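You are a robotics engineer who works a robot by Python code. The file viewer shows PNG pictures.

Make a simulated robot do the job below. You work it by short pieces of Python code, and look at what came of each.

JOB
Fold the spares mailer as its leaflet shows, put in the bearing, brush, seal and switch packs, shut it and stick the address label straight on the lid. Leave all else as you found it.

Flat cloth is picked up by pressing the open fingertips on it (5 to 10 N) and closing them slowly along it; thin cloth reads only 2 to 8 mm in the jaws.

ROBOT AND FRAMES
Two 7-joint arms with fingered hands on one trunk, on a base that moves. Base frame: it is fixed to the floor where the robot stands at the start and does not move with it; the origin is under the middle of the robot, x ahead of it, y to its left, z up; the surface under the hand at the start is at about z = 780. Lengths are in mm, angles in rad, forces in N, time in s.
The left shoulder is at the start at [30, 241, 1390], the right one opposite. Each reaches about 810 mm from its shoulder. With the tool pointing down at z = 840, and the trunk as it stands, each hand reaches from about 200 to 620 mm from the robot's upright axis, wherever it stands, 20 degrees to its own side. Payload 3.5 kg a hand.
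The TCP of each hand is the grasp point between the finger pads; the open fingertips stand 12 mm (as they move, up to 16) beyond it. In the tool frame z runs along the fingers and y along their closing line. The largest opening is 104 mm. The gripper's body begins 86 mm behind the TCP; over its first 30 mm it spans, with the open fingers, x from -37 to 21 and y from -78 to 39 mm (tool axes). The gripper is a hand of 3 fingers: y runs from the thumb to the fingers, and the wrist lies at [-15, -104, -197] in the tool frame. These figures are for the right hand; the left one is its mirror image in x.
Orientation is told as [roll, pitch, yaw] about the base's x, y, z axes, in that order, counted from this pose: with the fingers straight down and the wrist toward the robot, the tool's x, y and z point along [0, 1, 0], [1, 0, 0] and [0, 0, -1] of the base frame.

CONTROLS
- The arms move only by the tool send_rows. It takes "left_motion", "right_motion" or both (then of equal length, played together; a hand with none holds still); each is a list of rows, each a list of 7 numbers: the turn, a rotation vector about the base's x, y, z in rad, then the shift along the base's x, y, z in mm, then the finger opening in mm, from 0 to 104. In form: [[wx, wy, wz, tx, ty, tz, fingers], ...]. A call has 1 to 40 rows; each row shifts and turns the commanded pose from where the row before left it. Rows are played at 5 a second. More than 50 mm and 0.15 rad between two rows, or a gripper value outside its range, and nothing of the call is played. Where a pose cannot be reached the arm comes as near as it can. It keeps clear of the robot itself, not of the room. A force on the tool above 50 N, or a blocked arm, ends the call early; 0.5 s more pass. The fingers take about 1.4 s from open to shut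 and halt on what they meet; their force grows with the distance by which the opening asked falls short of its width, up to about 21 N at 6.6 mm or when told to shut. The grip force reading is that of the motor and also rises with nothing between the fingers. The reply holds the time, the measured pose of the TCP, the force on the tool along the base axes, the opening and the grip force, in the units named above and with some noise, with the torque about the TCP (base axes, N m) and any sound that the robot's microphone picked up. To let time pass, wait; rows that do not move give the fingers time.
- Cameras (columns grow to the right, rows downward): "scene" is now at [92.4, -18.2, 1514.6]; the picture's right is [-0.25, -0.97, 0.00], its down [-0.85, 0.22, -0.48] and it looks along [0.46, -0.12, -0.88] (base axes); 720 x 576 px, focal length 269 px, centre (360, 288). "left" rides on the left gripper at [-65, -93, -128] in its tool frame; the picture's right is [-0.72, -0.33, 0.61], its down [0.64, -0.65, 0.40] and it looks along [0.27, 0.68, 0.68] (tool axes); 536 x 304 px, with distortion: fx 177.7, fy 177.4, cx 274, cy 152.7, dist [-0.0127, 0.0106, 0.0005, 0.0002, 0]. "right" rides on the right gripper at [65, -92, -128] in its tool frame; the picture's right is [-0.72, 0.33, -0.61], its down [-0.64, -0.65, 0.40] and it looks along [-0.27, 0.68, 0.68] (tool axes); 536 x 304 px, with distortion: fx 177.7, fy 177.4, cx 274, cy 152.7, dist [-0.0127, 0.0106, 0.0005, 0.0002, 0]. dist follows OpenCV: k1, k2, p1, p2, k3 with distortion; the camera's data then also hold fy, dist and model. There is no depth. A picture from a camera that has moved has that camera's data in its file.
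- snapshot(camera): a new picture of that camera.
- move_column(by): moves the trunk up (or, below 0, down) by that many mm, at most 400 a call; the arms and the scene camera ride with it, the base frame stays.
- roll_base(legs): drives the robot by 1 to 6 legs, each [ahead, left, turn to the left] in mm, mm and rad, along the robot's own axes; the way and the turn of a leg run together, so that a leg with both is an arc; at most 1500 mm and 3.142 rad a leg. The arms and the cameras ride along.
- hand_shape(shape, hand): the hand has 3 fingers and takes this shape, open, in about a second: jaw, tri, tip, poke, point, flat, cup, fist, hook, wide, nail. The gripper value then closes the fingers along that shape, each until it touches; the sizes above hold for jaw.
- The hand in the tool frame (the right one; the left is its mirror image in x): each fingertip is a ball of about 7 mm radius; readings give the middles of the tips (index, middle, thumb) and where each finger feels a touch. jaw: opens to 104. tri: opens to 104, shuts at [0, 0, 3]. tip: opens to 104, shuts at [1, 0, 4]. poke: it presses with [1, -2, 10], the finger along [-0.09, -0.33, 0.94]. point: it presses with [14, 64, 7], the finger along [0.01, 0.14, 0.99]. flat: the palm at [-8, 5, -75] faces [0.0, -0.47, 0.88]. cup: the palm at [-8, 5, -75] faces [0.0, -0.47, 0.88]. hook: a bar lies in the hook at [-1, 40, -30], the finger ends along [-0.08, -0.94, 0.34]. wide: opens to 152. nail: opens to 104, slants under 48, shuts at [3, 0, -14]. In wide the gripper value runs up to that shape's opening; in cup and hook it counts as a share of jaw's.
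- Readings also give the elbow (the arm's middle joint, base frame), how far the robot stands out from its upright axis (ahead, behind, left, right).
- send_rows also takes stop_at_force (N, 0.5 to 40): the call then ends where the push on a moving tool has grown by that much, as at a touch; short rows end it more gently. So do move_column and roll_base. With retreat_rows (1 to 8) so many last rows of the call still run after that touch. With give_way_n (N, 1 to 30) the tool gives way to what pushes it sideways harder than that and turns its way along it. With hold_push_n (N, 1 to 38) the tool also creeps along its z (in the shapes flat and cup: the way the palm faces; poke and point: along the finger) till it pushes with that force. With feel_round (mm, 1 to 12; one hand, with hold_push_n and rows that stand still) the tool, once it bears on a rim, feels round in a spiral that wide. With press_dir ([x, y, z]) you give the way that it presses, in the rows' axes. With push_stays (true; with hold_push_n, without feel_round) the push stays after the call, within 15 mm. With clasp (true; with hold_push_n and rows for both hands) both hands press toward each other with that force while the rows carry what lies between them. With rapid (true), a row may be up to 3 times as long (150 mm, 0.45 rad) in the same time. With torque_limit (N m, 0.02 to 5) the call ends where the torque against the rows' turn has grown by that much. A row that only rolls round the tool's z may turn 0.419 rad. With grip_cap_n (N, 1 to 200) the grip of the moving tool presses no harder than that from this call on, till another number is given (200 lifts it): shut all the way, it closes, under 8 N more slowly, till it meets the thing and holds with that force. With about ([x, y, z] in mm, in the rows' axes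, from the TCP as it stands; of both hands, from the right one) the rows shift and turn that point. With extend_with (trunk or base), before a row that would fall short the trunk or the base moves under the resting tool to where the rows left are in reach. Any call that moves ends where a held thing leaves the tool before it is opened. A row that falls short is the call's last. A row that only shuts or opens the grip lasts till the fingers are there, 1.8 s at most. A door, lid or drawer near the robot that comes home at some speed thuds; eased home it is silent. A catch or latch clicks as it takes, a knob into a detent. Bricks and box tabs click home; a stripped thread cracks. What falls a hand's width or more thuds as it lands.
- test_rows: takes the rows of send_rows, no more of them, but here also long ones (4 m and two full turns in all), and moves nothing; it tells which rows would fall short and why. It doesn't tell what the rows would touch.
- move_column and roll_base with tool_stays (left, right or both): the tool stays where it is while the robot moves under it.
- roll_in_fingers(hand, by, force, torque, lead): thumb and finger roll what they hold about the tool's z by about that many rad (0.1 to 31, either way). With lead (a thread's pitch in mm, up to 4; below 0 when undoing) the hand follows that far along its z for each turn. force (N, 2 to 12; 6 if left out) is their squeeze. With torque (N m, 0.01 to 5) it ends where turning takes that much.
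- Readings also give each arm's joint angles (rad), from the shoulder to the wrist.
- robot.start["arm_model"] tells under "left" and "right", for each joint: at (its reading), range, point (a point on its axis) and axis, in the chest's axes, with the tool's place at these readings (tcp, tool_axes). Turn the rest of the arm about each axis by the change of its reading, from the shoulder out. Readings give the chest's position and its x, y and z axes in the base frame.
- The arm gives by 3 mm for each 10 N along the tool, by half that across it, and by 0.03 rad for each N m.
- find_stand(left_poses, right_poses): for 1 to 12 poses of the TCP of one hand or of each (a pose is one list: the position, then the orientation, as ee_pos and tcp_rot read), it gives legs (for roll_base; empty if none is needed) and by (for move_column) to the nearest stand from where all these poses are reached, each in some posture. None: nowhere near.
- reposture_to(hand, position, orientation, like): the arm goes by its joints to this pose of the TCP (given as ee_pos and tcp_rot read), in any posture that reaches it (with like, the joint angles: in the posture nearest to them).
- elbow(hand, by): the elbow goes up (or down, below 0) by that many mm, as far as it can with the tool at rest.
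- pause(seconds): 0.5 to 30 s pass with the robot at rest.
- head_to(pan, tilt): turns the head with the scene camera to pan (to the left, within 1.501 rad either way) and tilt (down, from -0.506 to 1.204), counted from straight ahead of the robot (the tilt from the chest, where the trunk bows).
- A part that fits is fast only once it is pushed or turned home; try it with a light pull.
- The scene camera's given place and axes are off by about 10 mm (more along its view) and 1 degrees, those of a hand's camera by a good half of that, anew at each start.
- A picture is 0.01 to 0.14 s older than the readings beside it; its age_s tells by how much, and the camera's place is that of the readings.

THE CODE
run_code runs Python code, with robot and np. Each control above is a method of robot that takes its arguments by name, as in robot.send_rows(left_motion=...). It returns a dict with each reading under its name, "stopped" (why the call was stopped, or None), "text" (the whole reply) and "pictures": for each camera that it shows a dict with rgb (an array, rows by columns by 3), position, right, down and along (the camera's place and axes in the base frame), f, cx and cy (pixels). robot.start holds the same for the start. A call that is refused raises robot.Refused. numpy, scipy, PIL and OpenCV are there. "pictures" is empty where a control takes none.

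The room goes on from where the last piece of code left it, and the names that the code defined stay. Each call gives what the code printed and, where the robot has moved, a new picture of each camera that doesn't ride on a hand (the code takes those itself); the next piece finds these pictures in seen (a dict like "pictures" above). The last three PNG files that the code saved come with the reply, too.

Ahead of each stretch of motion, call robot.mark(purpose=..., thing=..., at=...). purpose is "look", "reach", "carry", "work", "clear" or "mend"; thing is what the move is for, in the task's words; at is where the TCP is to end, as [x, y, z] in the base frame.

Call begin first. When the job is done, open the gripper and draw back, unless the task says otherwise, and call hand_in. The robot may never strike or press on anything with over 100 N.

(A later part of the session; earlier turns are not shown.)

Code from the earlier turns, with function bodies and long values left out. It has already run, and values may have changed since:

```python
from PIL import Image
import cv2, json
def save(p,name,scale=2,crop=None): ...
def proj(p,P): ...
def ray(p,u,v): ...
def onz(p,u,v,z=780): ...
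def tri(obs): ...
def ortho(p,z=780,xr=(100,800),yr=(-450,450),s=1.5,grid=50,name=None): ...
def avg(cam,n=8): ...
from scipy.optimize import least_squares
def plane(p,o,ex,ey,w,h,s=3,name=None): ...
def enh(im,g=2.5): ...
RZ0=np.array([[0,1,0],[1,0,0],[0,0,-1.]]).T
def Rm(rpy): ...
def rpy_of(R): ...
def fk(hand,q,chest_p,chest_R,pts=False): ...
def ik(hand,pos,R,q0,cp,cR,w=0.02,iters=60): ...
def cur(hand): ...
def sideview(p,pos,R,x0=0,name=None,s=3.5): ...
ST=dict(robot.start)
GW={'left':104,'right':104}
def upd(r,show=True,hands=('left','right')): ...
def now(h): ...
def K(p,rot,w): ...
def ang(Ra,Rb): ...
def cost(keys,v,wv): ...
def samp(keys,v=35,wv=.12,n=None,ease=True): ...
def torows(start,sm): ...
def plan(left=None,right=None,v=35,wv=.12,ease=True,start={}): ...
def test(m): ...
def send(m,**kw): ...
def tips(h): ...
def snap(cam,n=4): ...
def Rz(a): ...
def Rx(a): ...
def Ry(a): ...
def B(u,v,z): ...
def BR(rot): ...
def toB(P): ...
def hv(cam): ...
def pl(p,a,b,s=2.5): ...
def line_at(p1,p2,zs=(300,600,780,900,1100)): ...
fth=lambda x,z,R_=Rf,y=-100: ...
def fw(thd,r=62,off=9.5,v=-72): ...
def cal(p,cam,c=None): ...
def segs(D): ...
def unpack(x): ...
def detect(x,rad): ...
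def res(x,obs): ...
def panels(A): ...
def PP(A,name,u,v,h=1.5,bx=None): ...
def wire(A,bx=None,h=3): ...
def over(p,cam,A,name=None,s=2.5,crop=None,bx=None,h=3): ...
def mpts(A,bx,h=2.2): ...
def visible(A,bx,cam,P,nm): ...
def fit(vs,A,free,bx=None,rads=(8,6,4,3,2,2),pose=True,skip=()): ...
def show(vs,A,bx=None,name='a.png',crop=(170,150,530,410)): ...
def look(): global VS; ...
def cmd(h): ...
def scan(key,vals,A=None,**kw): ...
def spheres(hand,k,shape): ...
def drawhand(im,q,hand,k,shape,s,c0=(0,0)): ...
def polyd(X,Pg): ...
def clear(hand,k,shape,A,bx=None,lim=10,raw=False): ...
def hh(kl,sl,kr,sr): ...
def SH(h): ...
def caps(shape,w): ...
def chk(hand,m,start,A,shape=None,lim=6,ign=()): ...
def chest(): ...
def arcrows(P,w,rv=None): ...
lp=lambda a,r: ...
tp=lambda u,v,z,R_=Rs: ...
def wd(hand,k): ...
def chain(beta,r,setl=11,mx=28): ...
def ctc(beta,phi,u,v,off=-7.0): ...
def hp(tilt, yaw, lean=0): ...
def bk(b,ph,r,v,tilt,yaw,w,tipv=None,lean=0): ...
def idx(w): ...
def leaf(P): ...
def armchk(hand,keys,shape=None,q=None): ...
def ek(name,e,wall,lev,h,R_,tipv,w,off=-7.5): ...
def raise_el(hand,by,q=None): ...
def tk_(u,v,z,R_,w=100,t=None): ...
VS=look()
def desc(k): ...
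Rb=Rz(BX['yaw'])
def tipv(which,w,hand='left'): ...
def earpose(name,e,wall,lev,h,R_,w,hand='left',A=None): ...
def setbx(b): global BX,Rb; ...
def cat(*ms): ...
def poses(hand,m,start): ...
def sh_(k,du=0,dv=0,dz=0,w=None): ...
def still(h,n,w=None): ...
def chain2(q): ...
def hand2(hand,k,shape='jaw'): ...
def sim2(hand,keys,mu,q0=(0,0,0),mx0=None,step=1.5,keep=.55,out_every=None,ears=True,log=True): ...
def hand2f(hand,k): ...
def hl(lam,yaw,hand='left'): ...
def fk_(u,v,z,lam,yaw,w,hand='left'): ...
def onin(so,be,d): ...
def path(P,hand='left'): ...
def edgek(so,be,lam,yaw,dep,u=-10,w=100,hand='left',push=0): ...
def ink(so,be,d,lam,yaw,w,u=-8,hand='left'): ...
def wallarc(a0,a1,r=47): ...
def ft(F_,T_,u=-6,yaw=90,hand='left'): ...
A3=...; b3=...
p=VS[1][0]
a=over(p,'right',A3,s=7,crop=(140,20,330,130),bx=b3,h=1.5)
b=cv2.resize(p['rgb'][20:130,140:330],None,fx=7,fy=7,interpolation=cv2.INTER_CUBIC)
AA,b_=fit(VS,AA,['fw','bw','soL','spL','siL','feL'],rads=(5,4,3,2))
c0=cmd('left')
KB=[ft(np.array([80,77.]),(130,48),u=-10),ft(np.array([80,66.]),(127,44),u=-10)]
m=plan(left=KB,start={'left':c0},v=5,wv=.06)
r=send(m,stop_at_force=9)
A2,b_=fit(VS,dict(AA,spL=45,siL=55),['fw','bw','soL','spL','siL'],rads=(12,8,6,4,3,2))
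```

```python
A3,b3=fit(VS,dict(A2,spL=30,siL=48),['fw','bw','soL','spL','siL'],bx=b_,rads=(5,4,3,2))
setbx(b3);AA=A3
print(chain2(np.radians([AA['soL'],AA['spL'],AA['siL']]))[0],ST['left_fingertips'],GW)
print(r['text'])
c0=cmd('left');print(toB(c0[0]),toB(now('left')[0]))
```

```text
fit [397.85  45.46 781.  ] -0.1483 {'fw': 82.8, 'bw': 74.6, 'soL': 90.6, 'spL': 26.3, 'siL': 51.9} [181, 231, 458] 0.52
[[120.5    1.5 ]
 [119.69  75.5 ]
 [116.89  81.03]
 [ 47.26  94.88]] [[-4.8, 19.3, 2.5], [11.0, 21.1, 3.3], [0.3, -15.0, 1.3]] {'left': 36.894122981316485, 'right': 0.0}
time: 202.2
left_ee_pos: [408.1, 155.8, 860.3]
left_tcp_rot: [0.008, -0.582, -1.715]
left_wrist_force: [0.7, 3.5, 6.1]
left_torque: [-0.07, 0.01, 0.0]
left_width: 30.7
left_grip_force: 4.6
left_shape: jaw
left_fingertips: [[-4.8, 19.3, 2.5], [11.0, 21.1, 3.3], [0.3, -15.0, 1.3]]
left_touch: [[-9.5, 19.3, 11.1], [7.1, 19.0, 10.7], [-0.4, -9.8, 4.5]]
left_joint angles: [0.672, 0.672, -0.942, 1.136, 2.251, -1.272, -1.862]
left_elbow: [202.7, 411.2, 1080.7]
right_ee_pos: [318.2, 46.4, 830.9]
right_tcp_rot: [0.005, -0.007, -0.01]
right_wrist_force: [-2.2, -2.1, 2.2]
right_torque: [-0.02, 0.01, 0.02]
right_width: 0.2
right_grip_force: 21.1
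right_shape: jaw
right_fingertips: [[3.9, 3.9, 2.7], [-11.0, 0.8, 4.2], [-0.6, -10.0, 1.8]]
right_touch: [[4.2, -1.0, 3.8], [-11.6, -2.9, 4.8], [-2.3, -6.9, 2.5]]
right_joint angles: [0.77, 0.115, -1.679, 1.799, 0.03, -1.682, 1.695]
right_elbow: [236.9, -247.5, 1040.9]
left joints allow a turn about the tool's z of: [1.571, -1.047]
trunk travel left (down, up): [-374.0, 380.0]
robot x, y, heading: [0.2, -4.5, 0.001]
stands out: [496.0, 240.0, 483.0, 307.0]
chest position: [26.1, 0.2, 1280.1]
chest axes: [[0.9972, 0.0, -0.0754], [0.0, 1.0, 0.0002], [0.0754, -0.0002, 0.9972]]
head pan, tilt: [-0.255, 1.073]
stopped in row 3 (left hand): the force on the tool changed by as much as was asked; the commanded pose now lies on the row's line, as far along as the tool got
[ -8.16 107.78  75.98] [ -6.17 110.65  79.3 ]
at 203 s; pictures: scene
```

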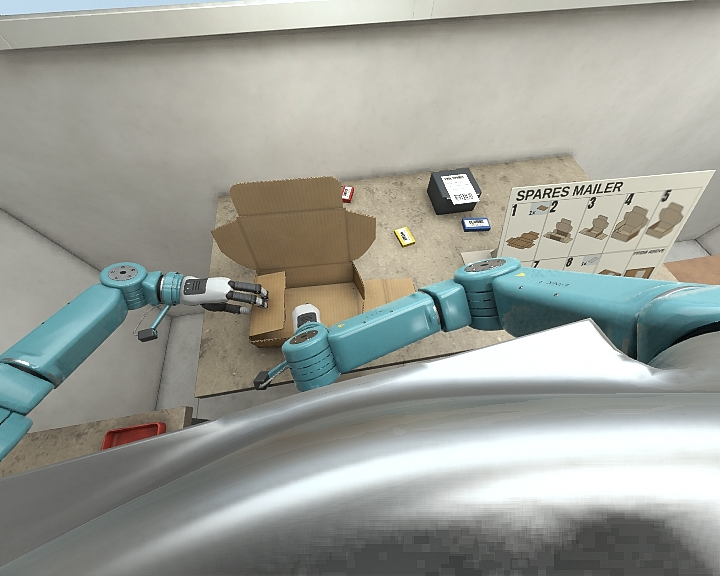

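```python
robot.mark(purpose='work',thing='mailer front wall (hold it upright and down)',at=(now('right')[0]+[5,0,-1]).round().tolist())
r=send({'right_motion':[[0,0,0,0,0,0,0],[0,0,0,2.6,-.4,0,0],[0,0,0,2.6,-.4,0,0]]},hold_push_n=19,push_stays=True)
c0=cmd('left');W_=46
def ftw(F_,lam,w,u=-9,hand='left'): return fk_(u,F_[0],F_[1],lam,90,w,hand)
k0=K(c0[0]+[0,0,2],c0[1],W_)
KB=[ftw((76,83),31,W_),ftw((75,72),26,W_),ftw((74,62),20,W_)]
for k in [k0]+KB: print(toB(k[0]+k[1]@tipv('i',k[2])).round(),toB(k[0]+k[1]@tipv('t',k[2])).round())
m=cat({'left_motion':[[0,0,0,0,0,2,W_],[0,0,0,0,0,0,W_]]},plan(left=KB,start={'left':k0},v=5,wv=.05))
robot.mark(purpose='work',thing='mailer left inner wall (roll it down inside)',at=KB[-1][0].round().tolist())
r=send(m)
look();A2,b_=fit(VS,dict(AA,fw=87,bw=79,spL=40,siL=72),['fw','bw','soL','spL','siL'],rads=(12,8,6,4,3,2));show(VS,A2,bx=b_,crop=(130,150,490,410))
print(toB(tips('left')))
```

```text
t 204.2 stopped: None
  left [406.8, 154.5, 860.2] [0.009, -0.582, -1.716] F [1.2, 1.8, 3.9] T [-0.11, -0.01, 0.0] w 40.9 g 0.1
  right [322.3, 44.5, 829.4] [0.008, -0.005, -0.012] F [-5.9, -5.5, 17.3] T [-0.01, 0.06, -0.04] w 0.2 g 21.1
  > left_touch: [-, [7.6, 26.9, 11.8], -]
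  > right_touch: [[8.4, -2.9, 3.3], [-12.2, -4.7, 1.5], [-0.6, -6.6, 2.1]]
  > right joints allow a turn about the tool's z of: [0.698, -1.745]
[-13.  82.  92.] [ -8. 134.  60.]
[-9. 76. 83.] [ -3. 129.  52.]
[-9. 75. 72.] [ -3. 130.  46.]
[-9. 74. 62.] [ -3. 132.  42.]
t 206.7 stopped: None
  left [409.9, 146.3, 855.2] [0.014, -0.391, -1.726] F [-6.3, 6.3, 34.6] T [-1.18, 0.03, -0.23] w 48.1 g 0.0
  right [322.7, 44.5, 828.9] [0.008, -0.011, -0.016] F [-3.2, -5.2, 18.5] T [-0.02, 0.08, -0.06] w 0.2 g 21.1
  > left_touch: [[-9.3, 32.0, 11.6], [9.6, 30.3, 10.7], -]
  > right_touch: [[8.3, -3.4, 3.1], [-11.0, -4.5, 2.7], [-1.5, -7.1, 1.7]]
  > left joints allow a turn about the tool's z of: [1.92, -0.698]
fit [398.04  45.53 781.  ] -0.1481 {'fw': 84.6, 'bw': 76.8, 'soL': 93.3, 'spL': 26.2, 'siL': 90.3} [298, 224, 461] 0.51
[[ -9.14  71.03  82.8 ]
 [  8.34  70.4   83.92]
 [ -2.85 128.47  59.3 ]]
at 207 s; pictures: scene, left.png, right.png, scene.png
```

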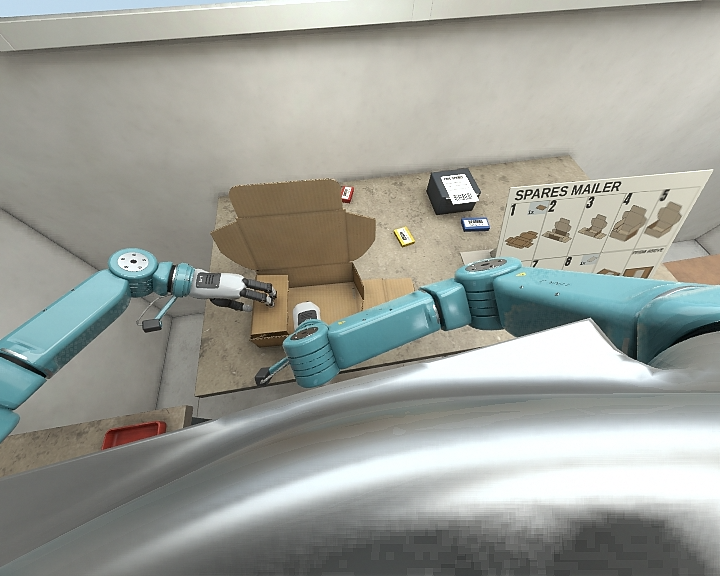

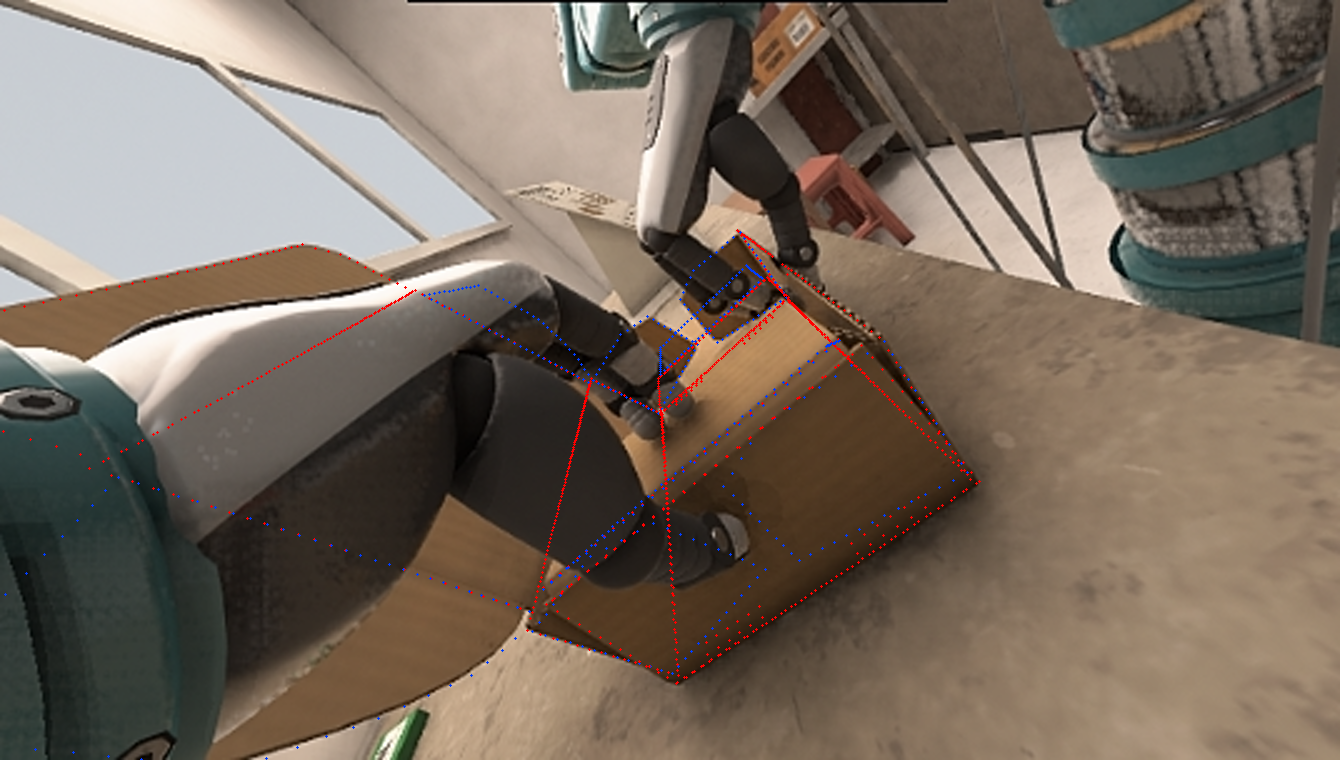

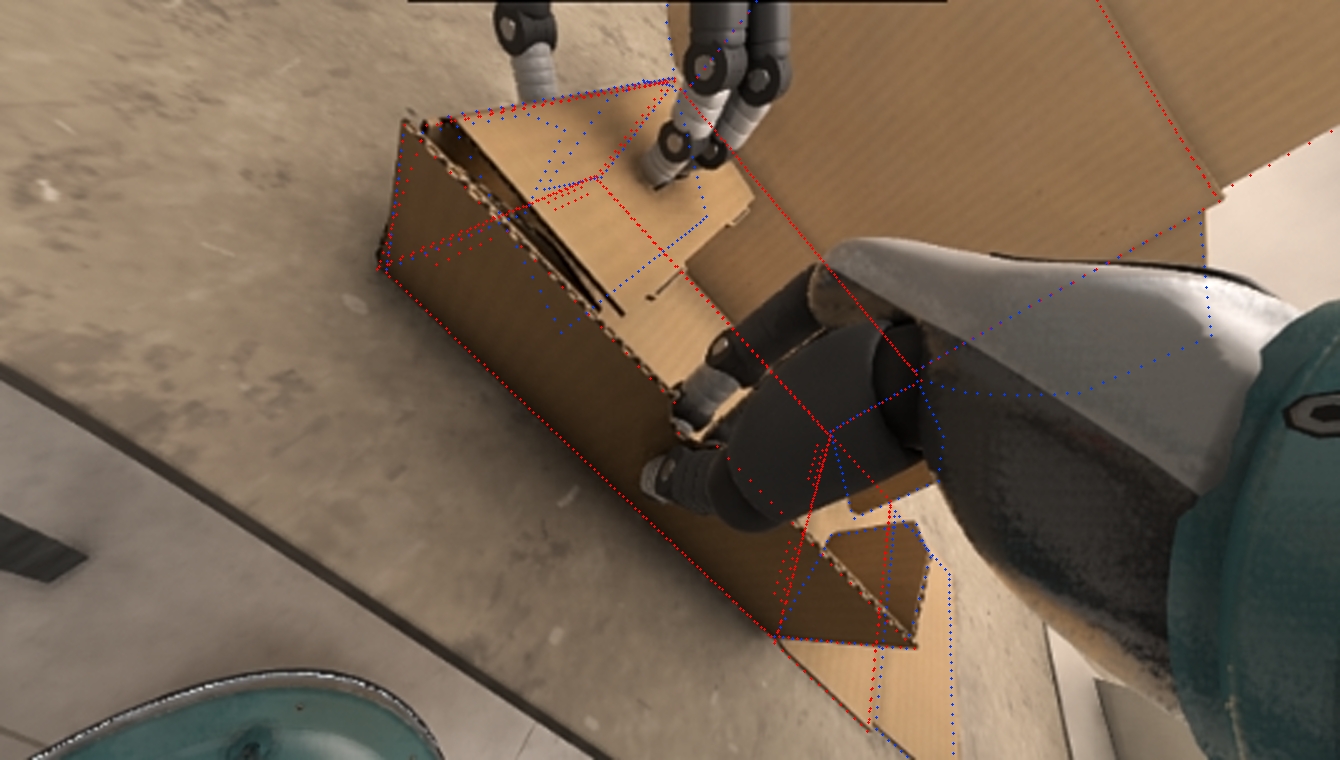

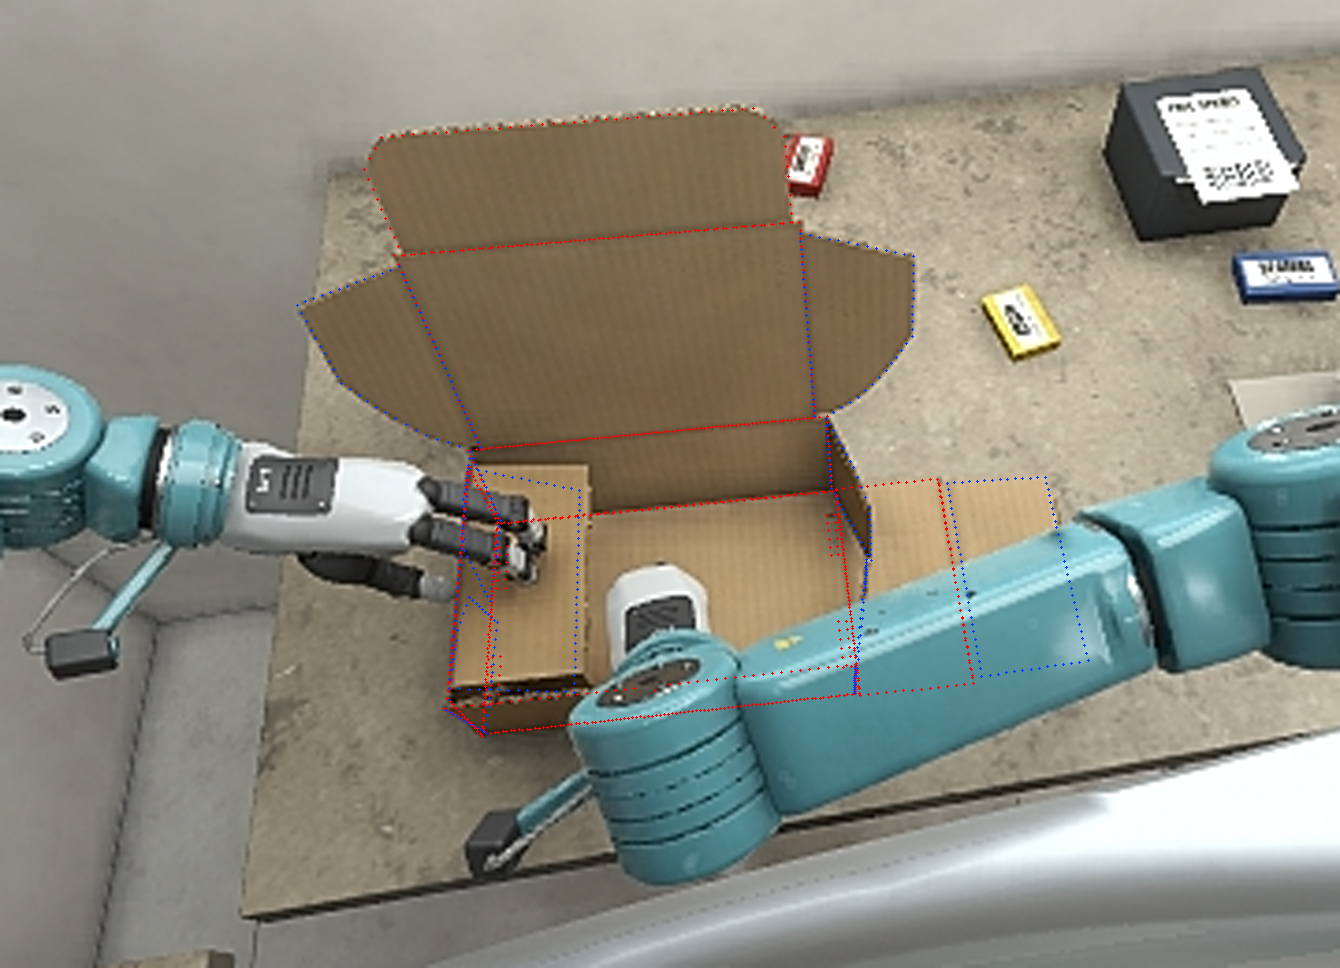

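```python
Rblk=VS[1][0]
A3,b3=fit(VS,dict(A2,spL=30,siL=64,feL=135),['fw','bw','soL','spL','siL','feL'],bx=b_,rads=(5,4,3,2));setbx(b3);AA=A3
c0=cmd('left');c0=K(c0[0],hl(20,90),W_)
kU=[ftw((77,84),27,W_),ftw((83,95.5),31,W_)]
robot.mark(purpose='mend',thing='mailer left inner wall (ease off, let the ears swing back)',at=kU[-1][0].round().tolist())
r=send(plan(left=kU,start={'left':c0},v=10,wv=.06))
look();A2,b_=fit(VS,dict(AA,soL=87,spL=30,siL=52,feL=88),['fw','bw','soL','spL','siL'],rads=(6,4,3,2))
ims=[cv2.resize(p['rgb'][20:150,140:330],None,fx=6,fy=6,interpolation=cv2.INTER_CUBIC) for p in (Rblk,VS[1][0])]
Image.fromarray(np.vstack(ims)).save('a.png')
Image.fromarray(over(VS[0][0],'left',A2,bx=b_,h=1.5)).save('b.png')
print(toB(tips('left')),chain2(np.radians([A2['soL'],A2['spL'],A2['siL']]))[0])
```

```text
fit [397.94  45.62 781.  ] -0.1485 {'fw': 84.9, 'bw': 76.7, 'soL': 93.4, 'spL': 24.4, 'siL': 65.5, 'feL': 134.0} [256, 233, 459] 0.5
t 208.2 stopped: None
  left [411.7, 154.7, 865.2] [-0.002, -0.537, -1.714] F [0.9, -0.3, 0.4] T [-0.01, 0.02, -0.02] w 44.4 g 0.1
  right [324.1, 44.4, 827.8] [0.008, -0.008, -0.013] F [-3.4, -6.7, 18.6] T [-0.02, 0.13, -0.08] w 0.2 g 21.0
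  > left_touch: [-, [9.5, 24.6, 11.2], -]
  > right_touch: [[8.7, -2.3, 3.2], [-11.2, -4.4, 1.2], [-0.8, -6.9, 3.4]]
  > left joints allow a turn about the tool's z of: [1.571, -1.047]
fit [398.46  45.87 781.  ] -0.1487 {'fw': 85.7, 'bw': 76.3, 'soL': 84.0, 'spL': 26.0, 'siL': 56.4} [205, 271, 428] 0.46
[[ -7.99  81.95  95.72]
 [  7.69  86.12  95.35]
 [ -2.76 134.42  65.54]] [[120.5    1.5 ]
 [128.2   75.1 ]
 [126.08  80.93]
 [ 57.08  97.68]]
at 208 s; pictures: scene, a.png, b.png
```

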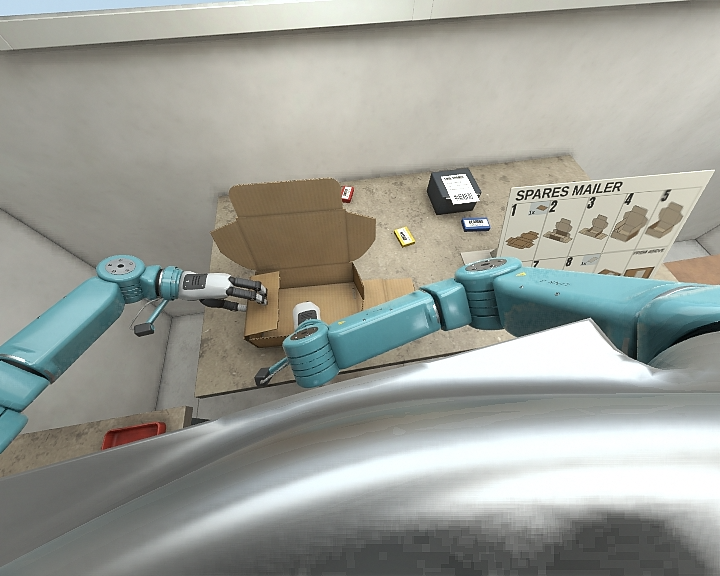

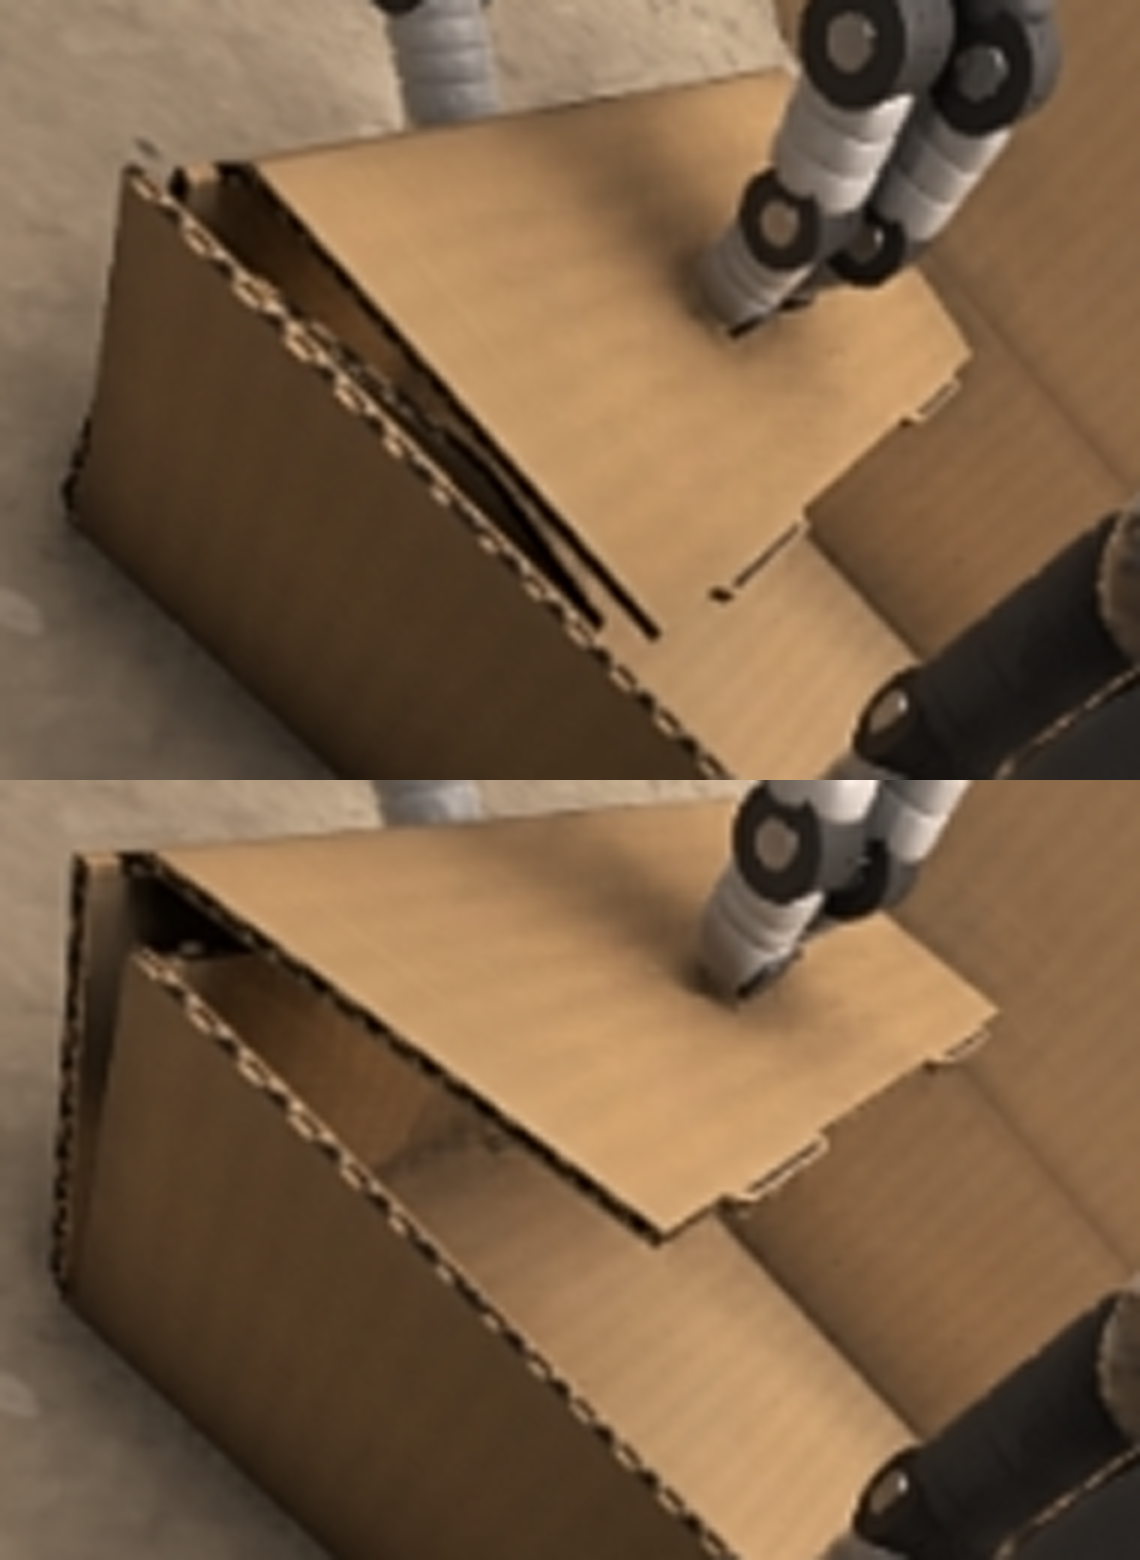

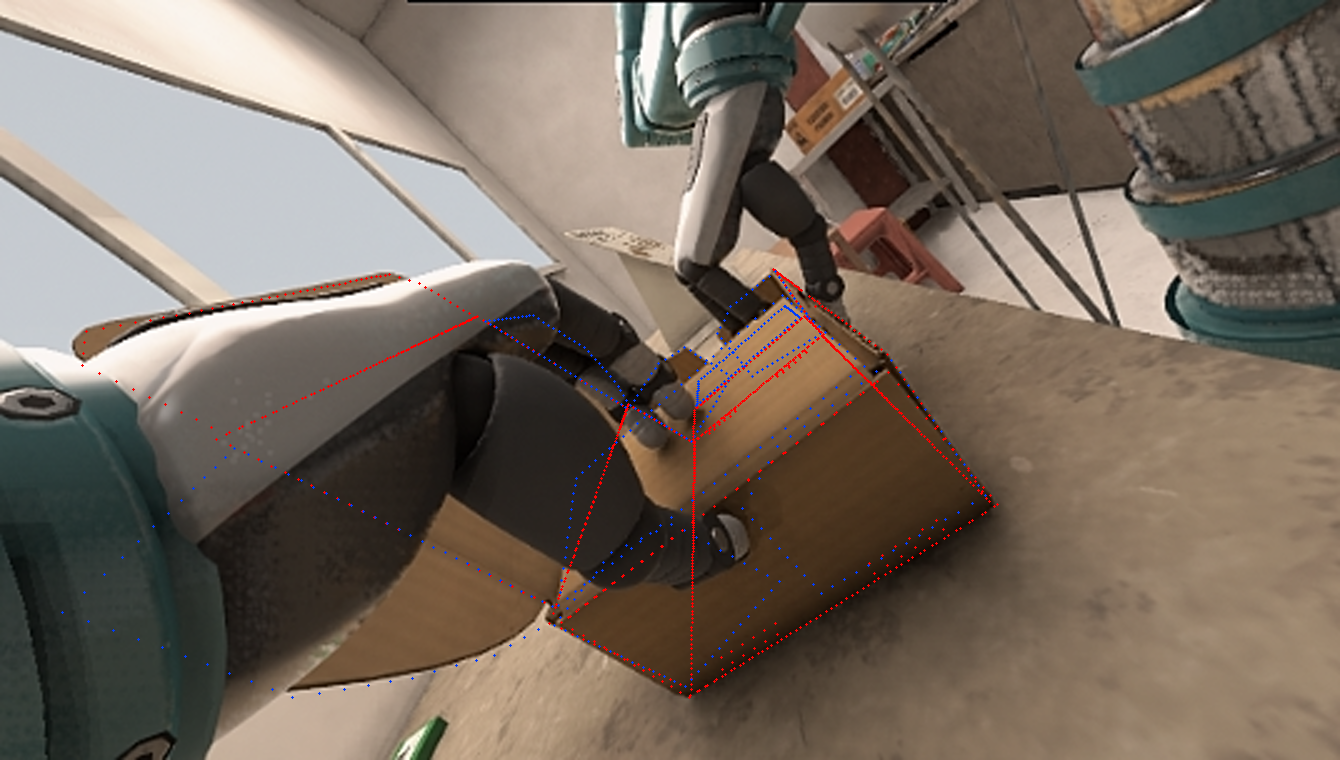

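```python
setbx(b_);AA=A2
KB=[ftw((77.5,84),27,W_),ftw((78,73),27,W_),ftw((79.5,66),28,W_)]
for k in KB: print(toB(k[0]+k[1]@tipv('i',k[2])).round(),toB(k[0]+k[1]@tipv('t',k[2])).round())
robot.mark(purpose='work',thing='mailer left inner wall (roll it down inside)',at=KB[-1][0].round().tolist())
r=send(plan(left=KB,v=6,wv=.05))
look();T_=toB(tips('left'));print(T_)
def lookzoom():
    a=cv2.resize(VS[1][0]['rgb'][20:150,130:340],None,fx=6,fy=6,interpolation=cv2.INTER_CUBIC);b=cv2.resize(VS[2][0]['rgb'][250:380,180:390],None,fx=6,fy=6,interpolation=cv2.INTER_CUBIC)
    Image.fromarray(np.vstack([a,b])).save('a.png')
for g in (70,80,90): A2,b_=fit(VS,dict(AA,soL=87,spL=32,siL=g),['fw','bw','soL','spL','siL'],rads=(6,4,3,2))
lookzoom()
```

```text
[-9. 78. 84.] [ -3. 132.  57.]
[-9. 78. 73.] [ -3. 133.  46.]
[-9. 79. 66.] [ -3. 134.  38.]
t 210.2 stopped: None
  left [410.6, 152.9, 837.3] [0.0, -0.489, -1.714] F [0.6, -1.5, 6.1] T [-0.15, -0.02, 0.01] w 47.1 g 0.0
  right [324.1, 44.5, 827.8] [0.008, -0.008, -0.013] F [-3.0, -5.5, 19.5] T [0.02, 0.13, -0.05] w 0.2 g 21.3
  > left_touch: [[-5.3, 25.5, 6.8], [13.6, 27.9, 10.0], -]
  > right_touch: [[7.2, -3.0, 2.8], [-11.0, -5.0, 2.1], [-1.1, -6.4, 3.3]]
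  > left joints allow a turn about the tool's z of: [1.571, -1.047]
[[ -9.29  79.15  66.46]
 [  7.21  78.59  67.37]
 [ -4.09 133.01  38.84]]
fit [398.41  45.84 781.  ] -0.1473 {'fw': 86.3, 'bw': 77.3, 'soL': 87.9, 'spL': 31.4, 'siL': 73.5} [217, 238, 447] 0.48
fit [398.44  45.86 781.  ] -0.1475 {'fw': 86.2, 'bw': 77.3, 'soL': 88.1, 'spL': 31.1, 'siL': 78.0} [261, 244, 457] 0.48
fit [398.45  45.88 781.  ] -0.1477 {'fw': 86.2, 'bw': 77.3, 'soL': 88.1, 'spL': 30.9, 'siL': 78.9} [261, 242, 456] 0.5
at 210 s; pictures: scene, a.png
```

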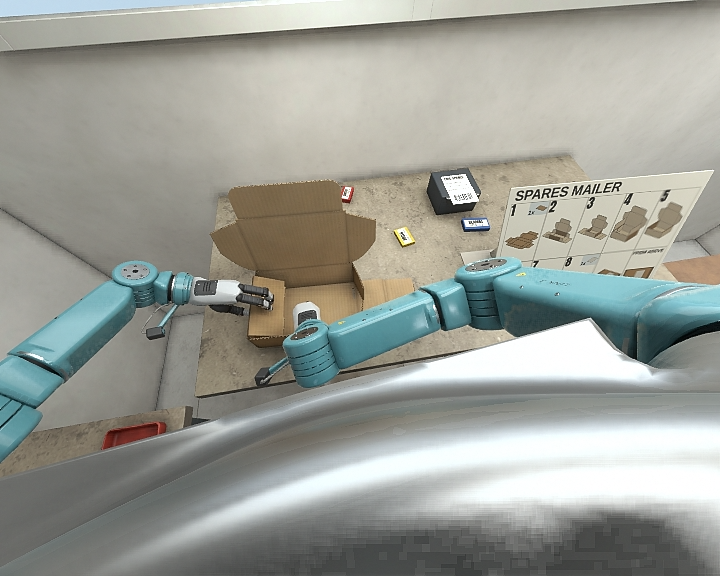

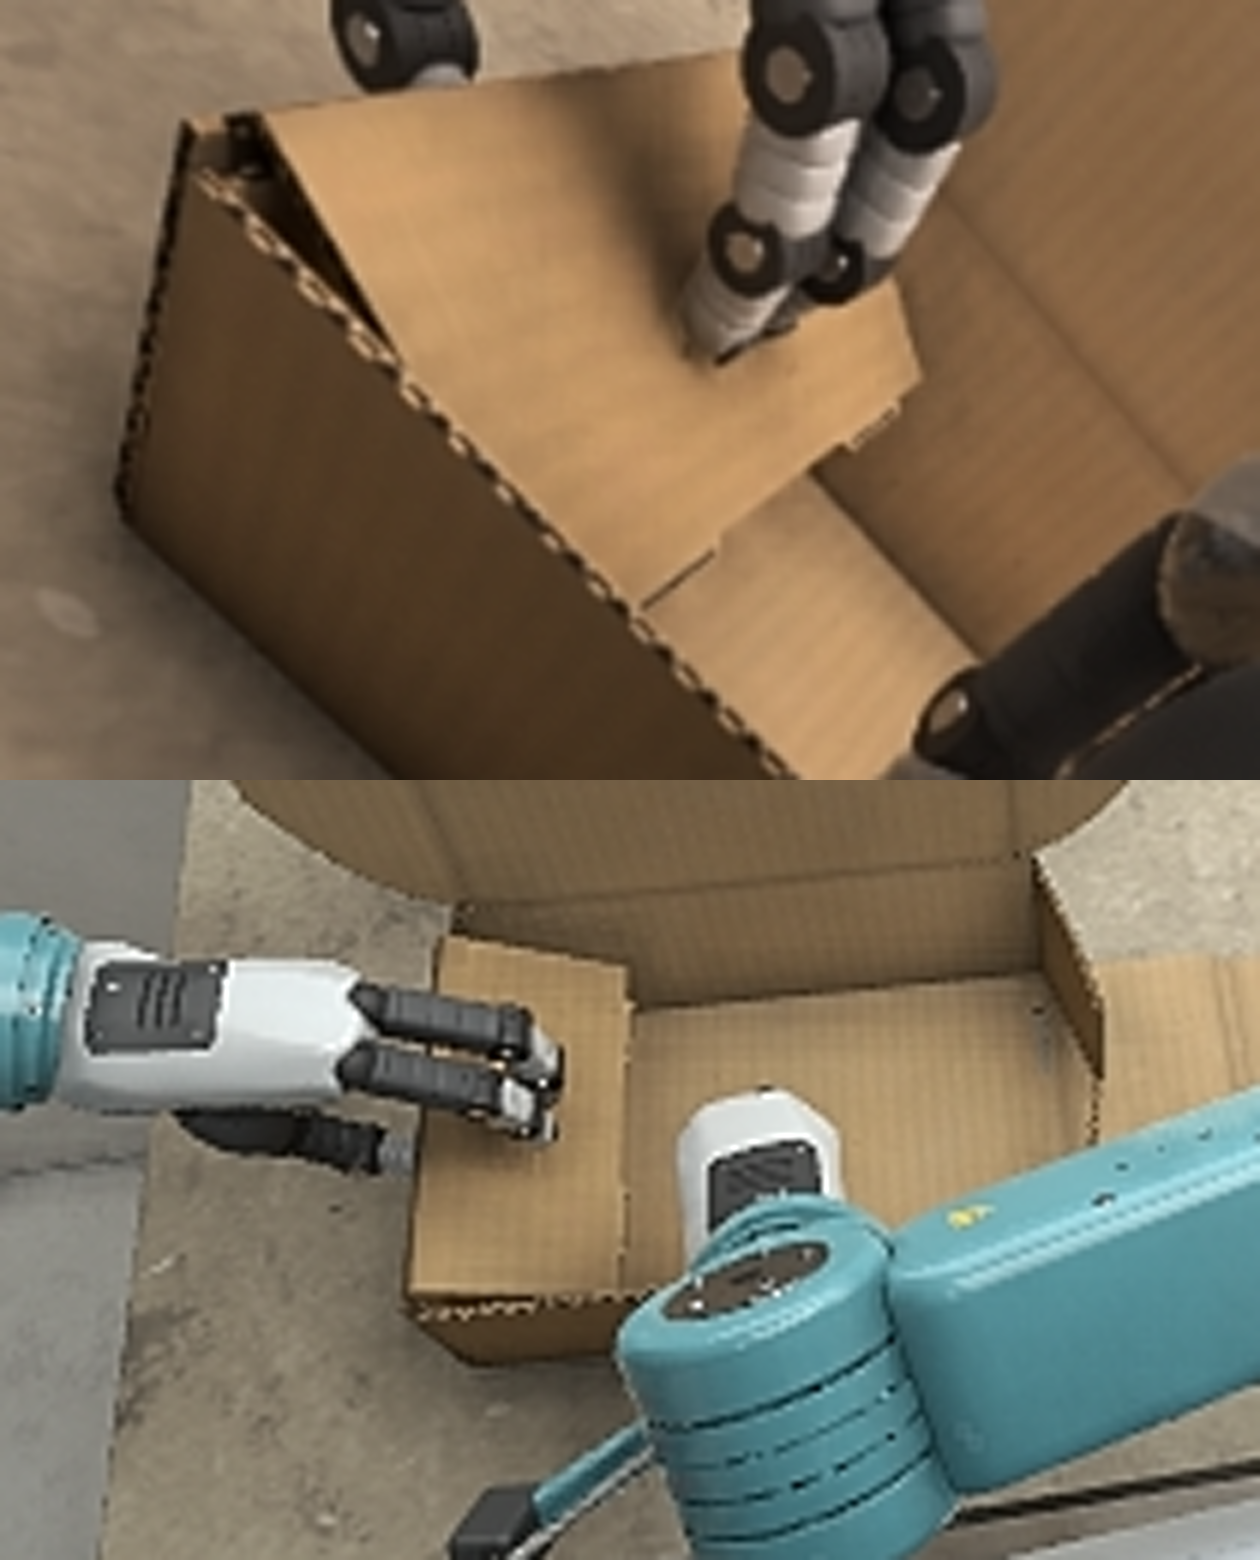

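```python
setbx(b_);AA=A2
c0=K(KB[-1][0],KB[-1][1],W_)
k1=ftw((82,54),19,W_);k2=K(B(-3,114,42),hl(10,90),22);k3=K(B(-3,117,39),hl(4,90),0)
m=cat(plan(left=[k1],start={'left':c0},v=5,wv=.06,ease=False),plan(left=[k2,k3],start={'left':k1},v=3,wv=.05,ease=False),still('left',2,0));print(np.round(m['left_motion'],2))
robot.mark(purpose='work',thing='mailer left inner wall (pinch it against the ears)',at=k3[0].round().tolist())
r=send(m)
look();T_=toB(tips('left'));print(T_)
for g in ((45,110),(70,100),(85,90)): A2,b_=fit(VS,dict(AA,bw=82,soL=89,spL=g[0],siL=g[1]),['fw','bw','soL','spL','siL'],rads=(6,4,3,2))
lookzoom()
```

```text
[[ 0.05 -0.01  0.    0.15  1.28 -2.49 46.  ]
 [ 0.05 -0.01  0.    0.15  1.28 -2.49 46.  ]
 [ 0.05 -0.01  0.    0.15  1.28 -2.49 46.  ]
 [ 0.04 -0.01 -0.    0.07  0.47 -1.66 39.33]
 [ 0.04 -0.01  0.    0.1   0.66 -1.57 32.67]
 [ 0.04 -0.01  0.    0.12  0.81 -1.47 26.  ]
 [ 0.04 -0.01  0.    0.14  0.92 -1.38 18.33]
 [ 0.04 -0.01  0.    0.18  1.19 -1.28  9.17]
 [ 0.04 -0.01 -0.    0.21  1.39 -1.18  0.  ]
 [ 0.    0.    0.    0.    0.    0.    0.  ]
 [ 0.    0.    0.    0.    0.    0.    0.  ]]
t 212.7 stopped: None
  left [413.0, 153.8, 836.5] [0.015, -0.117, -1.723] F [-4.9, -8.0, 30.4] T [-1.04, 0.15, -0.09] w 46.3 g 4.9
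  right [321.1, 47.0, 827.4] [0.011, -0.01, -0.011] F [-1.2, -5.4, 18.7] T [-0.01, 0.1, -0.06] w 0.2 g 21.1
  > left_mean force: [-3.84, -7.69, 30.73]
  > left_touch: [[-8.3, 31.6, 8.9], [8.5, 33.3, 10.1], -]
  > right_mean force: [-2.19, -4.68, 19.59]
  > right_touch: [[8.6, -3.0, 2.6], [-11.6, -4.9, 1.7], [-1.7, -7.3, 2.0]]
  > left joints allow a turn about the tool's z of: [2.269, -3.142]
[[ -7.57  76.87  55.25]
 [  8.9   74.1   56.32]
 [ -1.16 132.32  50.94]]
fit [398.04  45.94 781.  ] -0.1492 {'fw': 83.5, 'bw': 78.0, 'soL': 88.1, 'spL': 32.6, 'siL': 118.4} [283, 257, 432] 0.59
fit [397.97  45.92 781.  ] -0.1488 {'fw': 83.6, 'bw': 78.0, 'soL': 88.0, 'spL': 33.0, 'siL': 128.3} [282, 251, 432] 0.56
fit [397.98  45.93 781.  ] -0.1488 {'fw': 83.6, 'bw': 78.0, 'soL': 88.0, 'spL': 33.1, 'siL': 133.4} [285, 253, 432] 0.58
at 221 s; pictures: scene, a.png
```

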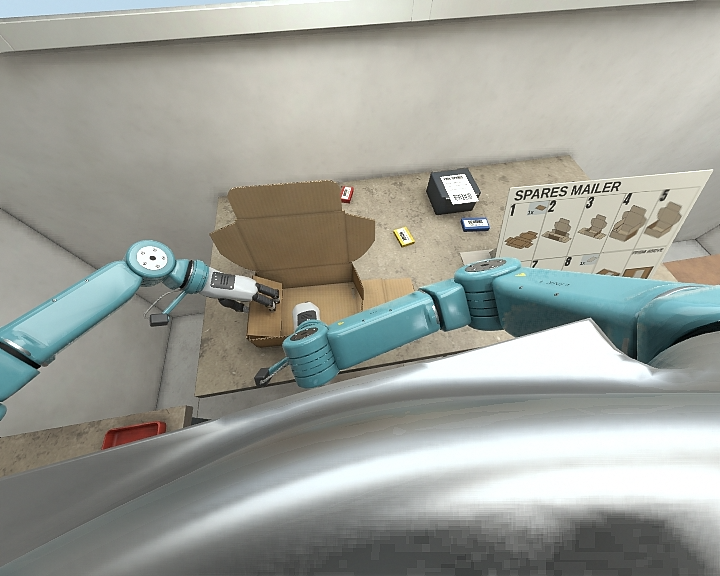

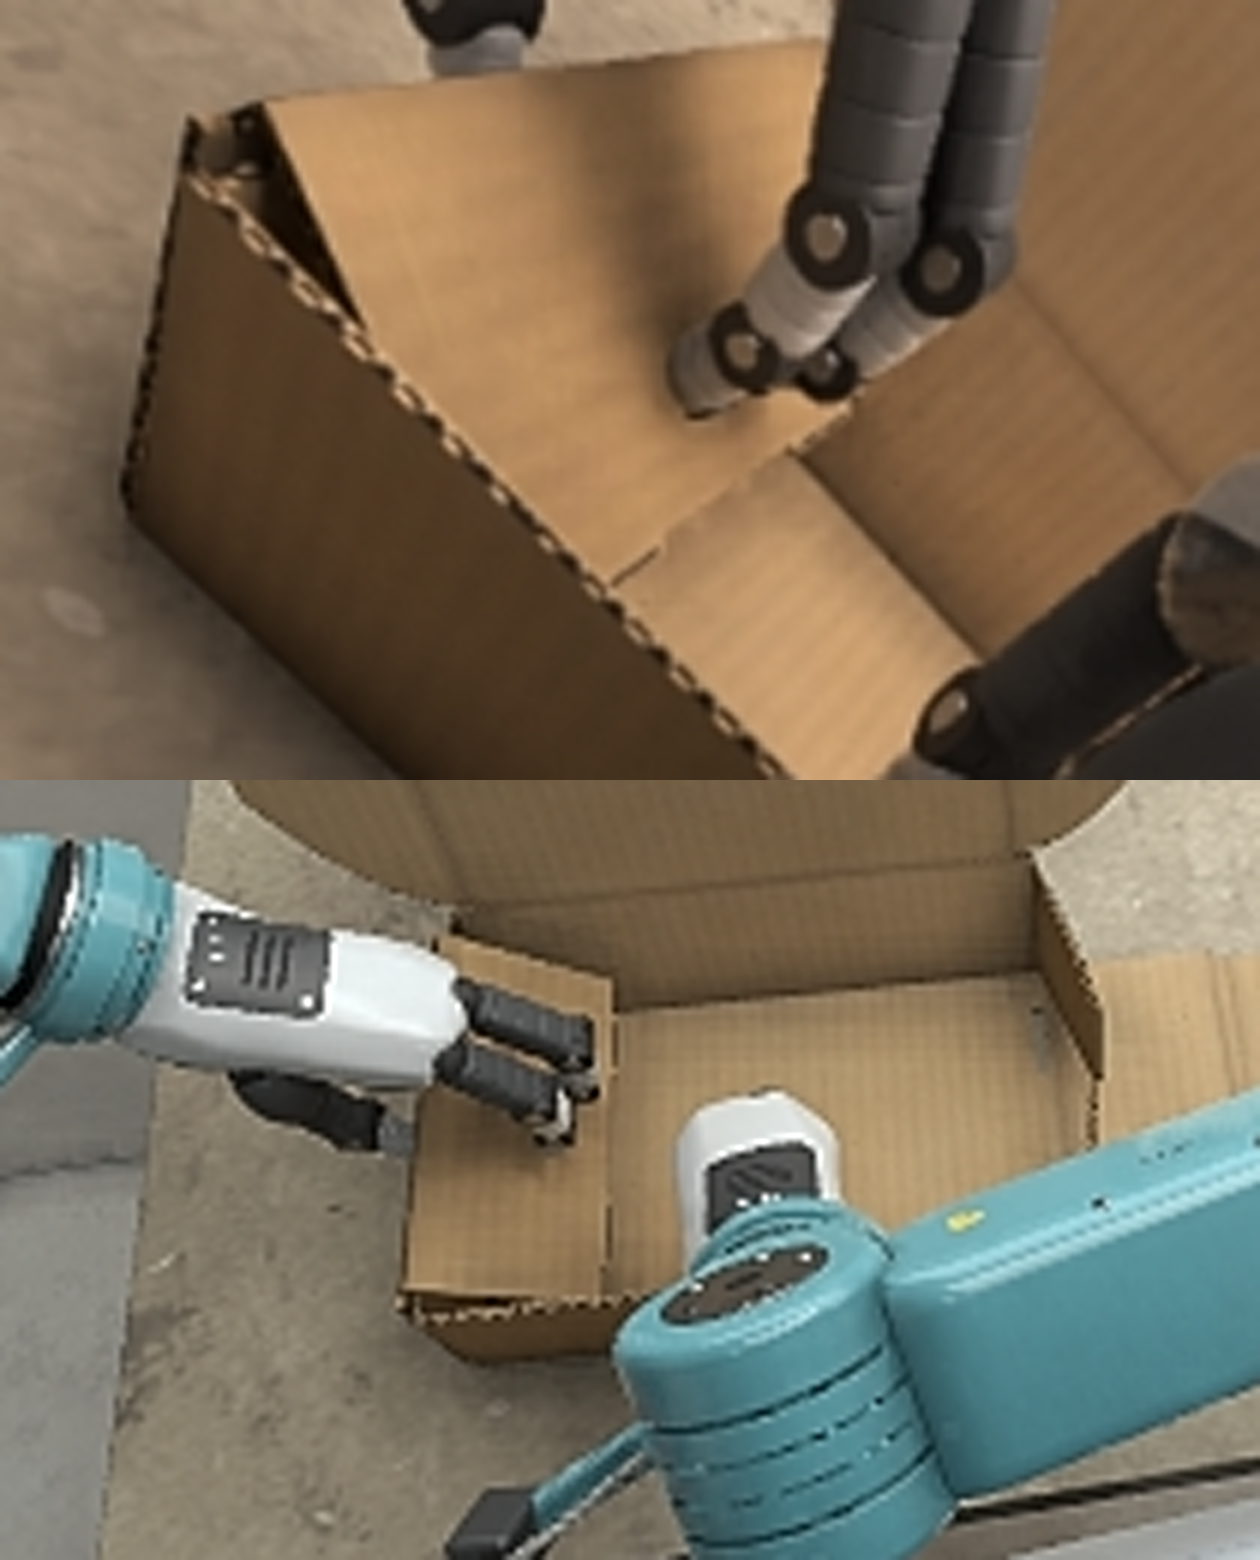

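```python
AA,b_=fit(VS,dict(AA,fw=83.6,bw=78,soL=88,spL=33,siL=98,feL=90,beL=90),['fw','bw','soL','spL','siL','feR','beR'],rads=(4,3,2));setbx(b_)
def two(F_,T_,fing='m',w=104,hand='right',lean=0):
    F_=np.array(F_,float);T_=np.array(T_,float);a=tipv(fing,w,hand);t=tipv('t',w,hand);d=a-t
    def R_(x): return Rb@Rz(x[0])@Ry(x[1])@Rx(np.radians(lean))@RZ0
    def f(x):
        e=toB(B(*F_)-R_(x)@d)-T_;return [e[0],e[2]]
    x=least_squares(f,[-.4,0]).x;return K(B(*F_)-R_(x)@a,R_(x),w)
def eartop(bw,e,s=8,off=7):
    A_=dict(AA,bw=bw,beR=e);a=toB(PP(A_,'beR',132,-190));b=toB(PP(A_,'beR',145,-165));t=(b-a)/np.linalg.norm(b-a);nrm=toB(PP(A_,'beR',132,-190,2.5))-a;n=np.cross(t,nrm);n*=np.sign(n[2]);return a+s*t+off*n
for bw in (78,82,86,90): print(bw,eartop(bw,AA['beR']).round(1))
for F_,T_ in (((14,-125,100),(-99,0,66)),(eartop(78,AA['beR'])+[0,0,9],(-88,0,60)),(eartop(78,AA['beR']),(-87.5,0,56)),(eartop(89,AA['beR']),(-86.5,0,54))):
    k=two(F_,T_);print(desc(k),toB(k[0]+k[1]@tipv('t',104,'right')).round(),clear('right',k,'jaw',dict(AA,fw=88),lim=10),armchk('right',[k]),hh(now('left'),'jaw',k,'jaw'))
show(VS,AA,crop=(130,150,490,410))
```

```text
fit [398.06  46.02 781.  ] -0.1494 {'fw': 83.5, 'bw': 77.9, 'soL': 88.7, 'spL': 27.1, 'siL': 104.2, 'feR': 77.0, 'beR': 73.5} [280, 256, 409] 0.57
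78 [  25.6 -137.    79.4]
82 [  20.3 -137.    75.6]
86 [  15.2 -137.    71.5]
90 [  10.5 -137.    67.1]
([-42.6, -110.0, 86.3], [-0.0, -17.0, -4.0], 104.0) [ -99. -106.   66.] {} [(355.7, 147)] 162.8
([-30.9, -119.4, 77.4], [0.0, -15.0, -7.0], 104.0) [ -88. -113.   60.] {'fw': (-0.2, [1, -57, -10]), 'feR': (1.3, [0, -60, 2]), 'beR': (7.1, [-11, 59, 4])} [(360.9, 146)] 166.1
([-30.2, -116.1, 71.0], [-0.0, -12.0, -10.0], 104.0) [ -87. -106.   56.] {'fw': (-1.7, [2, -56, -16]), 'feR': (5.3, [0, -60, 2]), 'beR': (-1.6, [-11, 59, 4])} [(370.6, 148)] 152.1
([-34.7, -98.8, 64.4], [-0.0, -8.0, -29.0], 104.0) [-86. -70.  54.] {'fw': (-5.5, [2, -54, -22]), 'beR': (-0.7, [-11, 59, 4])} [(412.5, 169)] 97.6
at 221 s; pictures: left.png, right.png, scene.png
```

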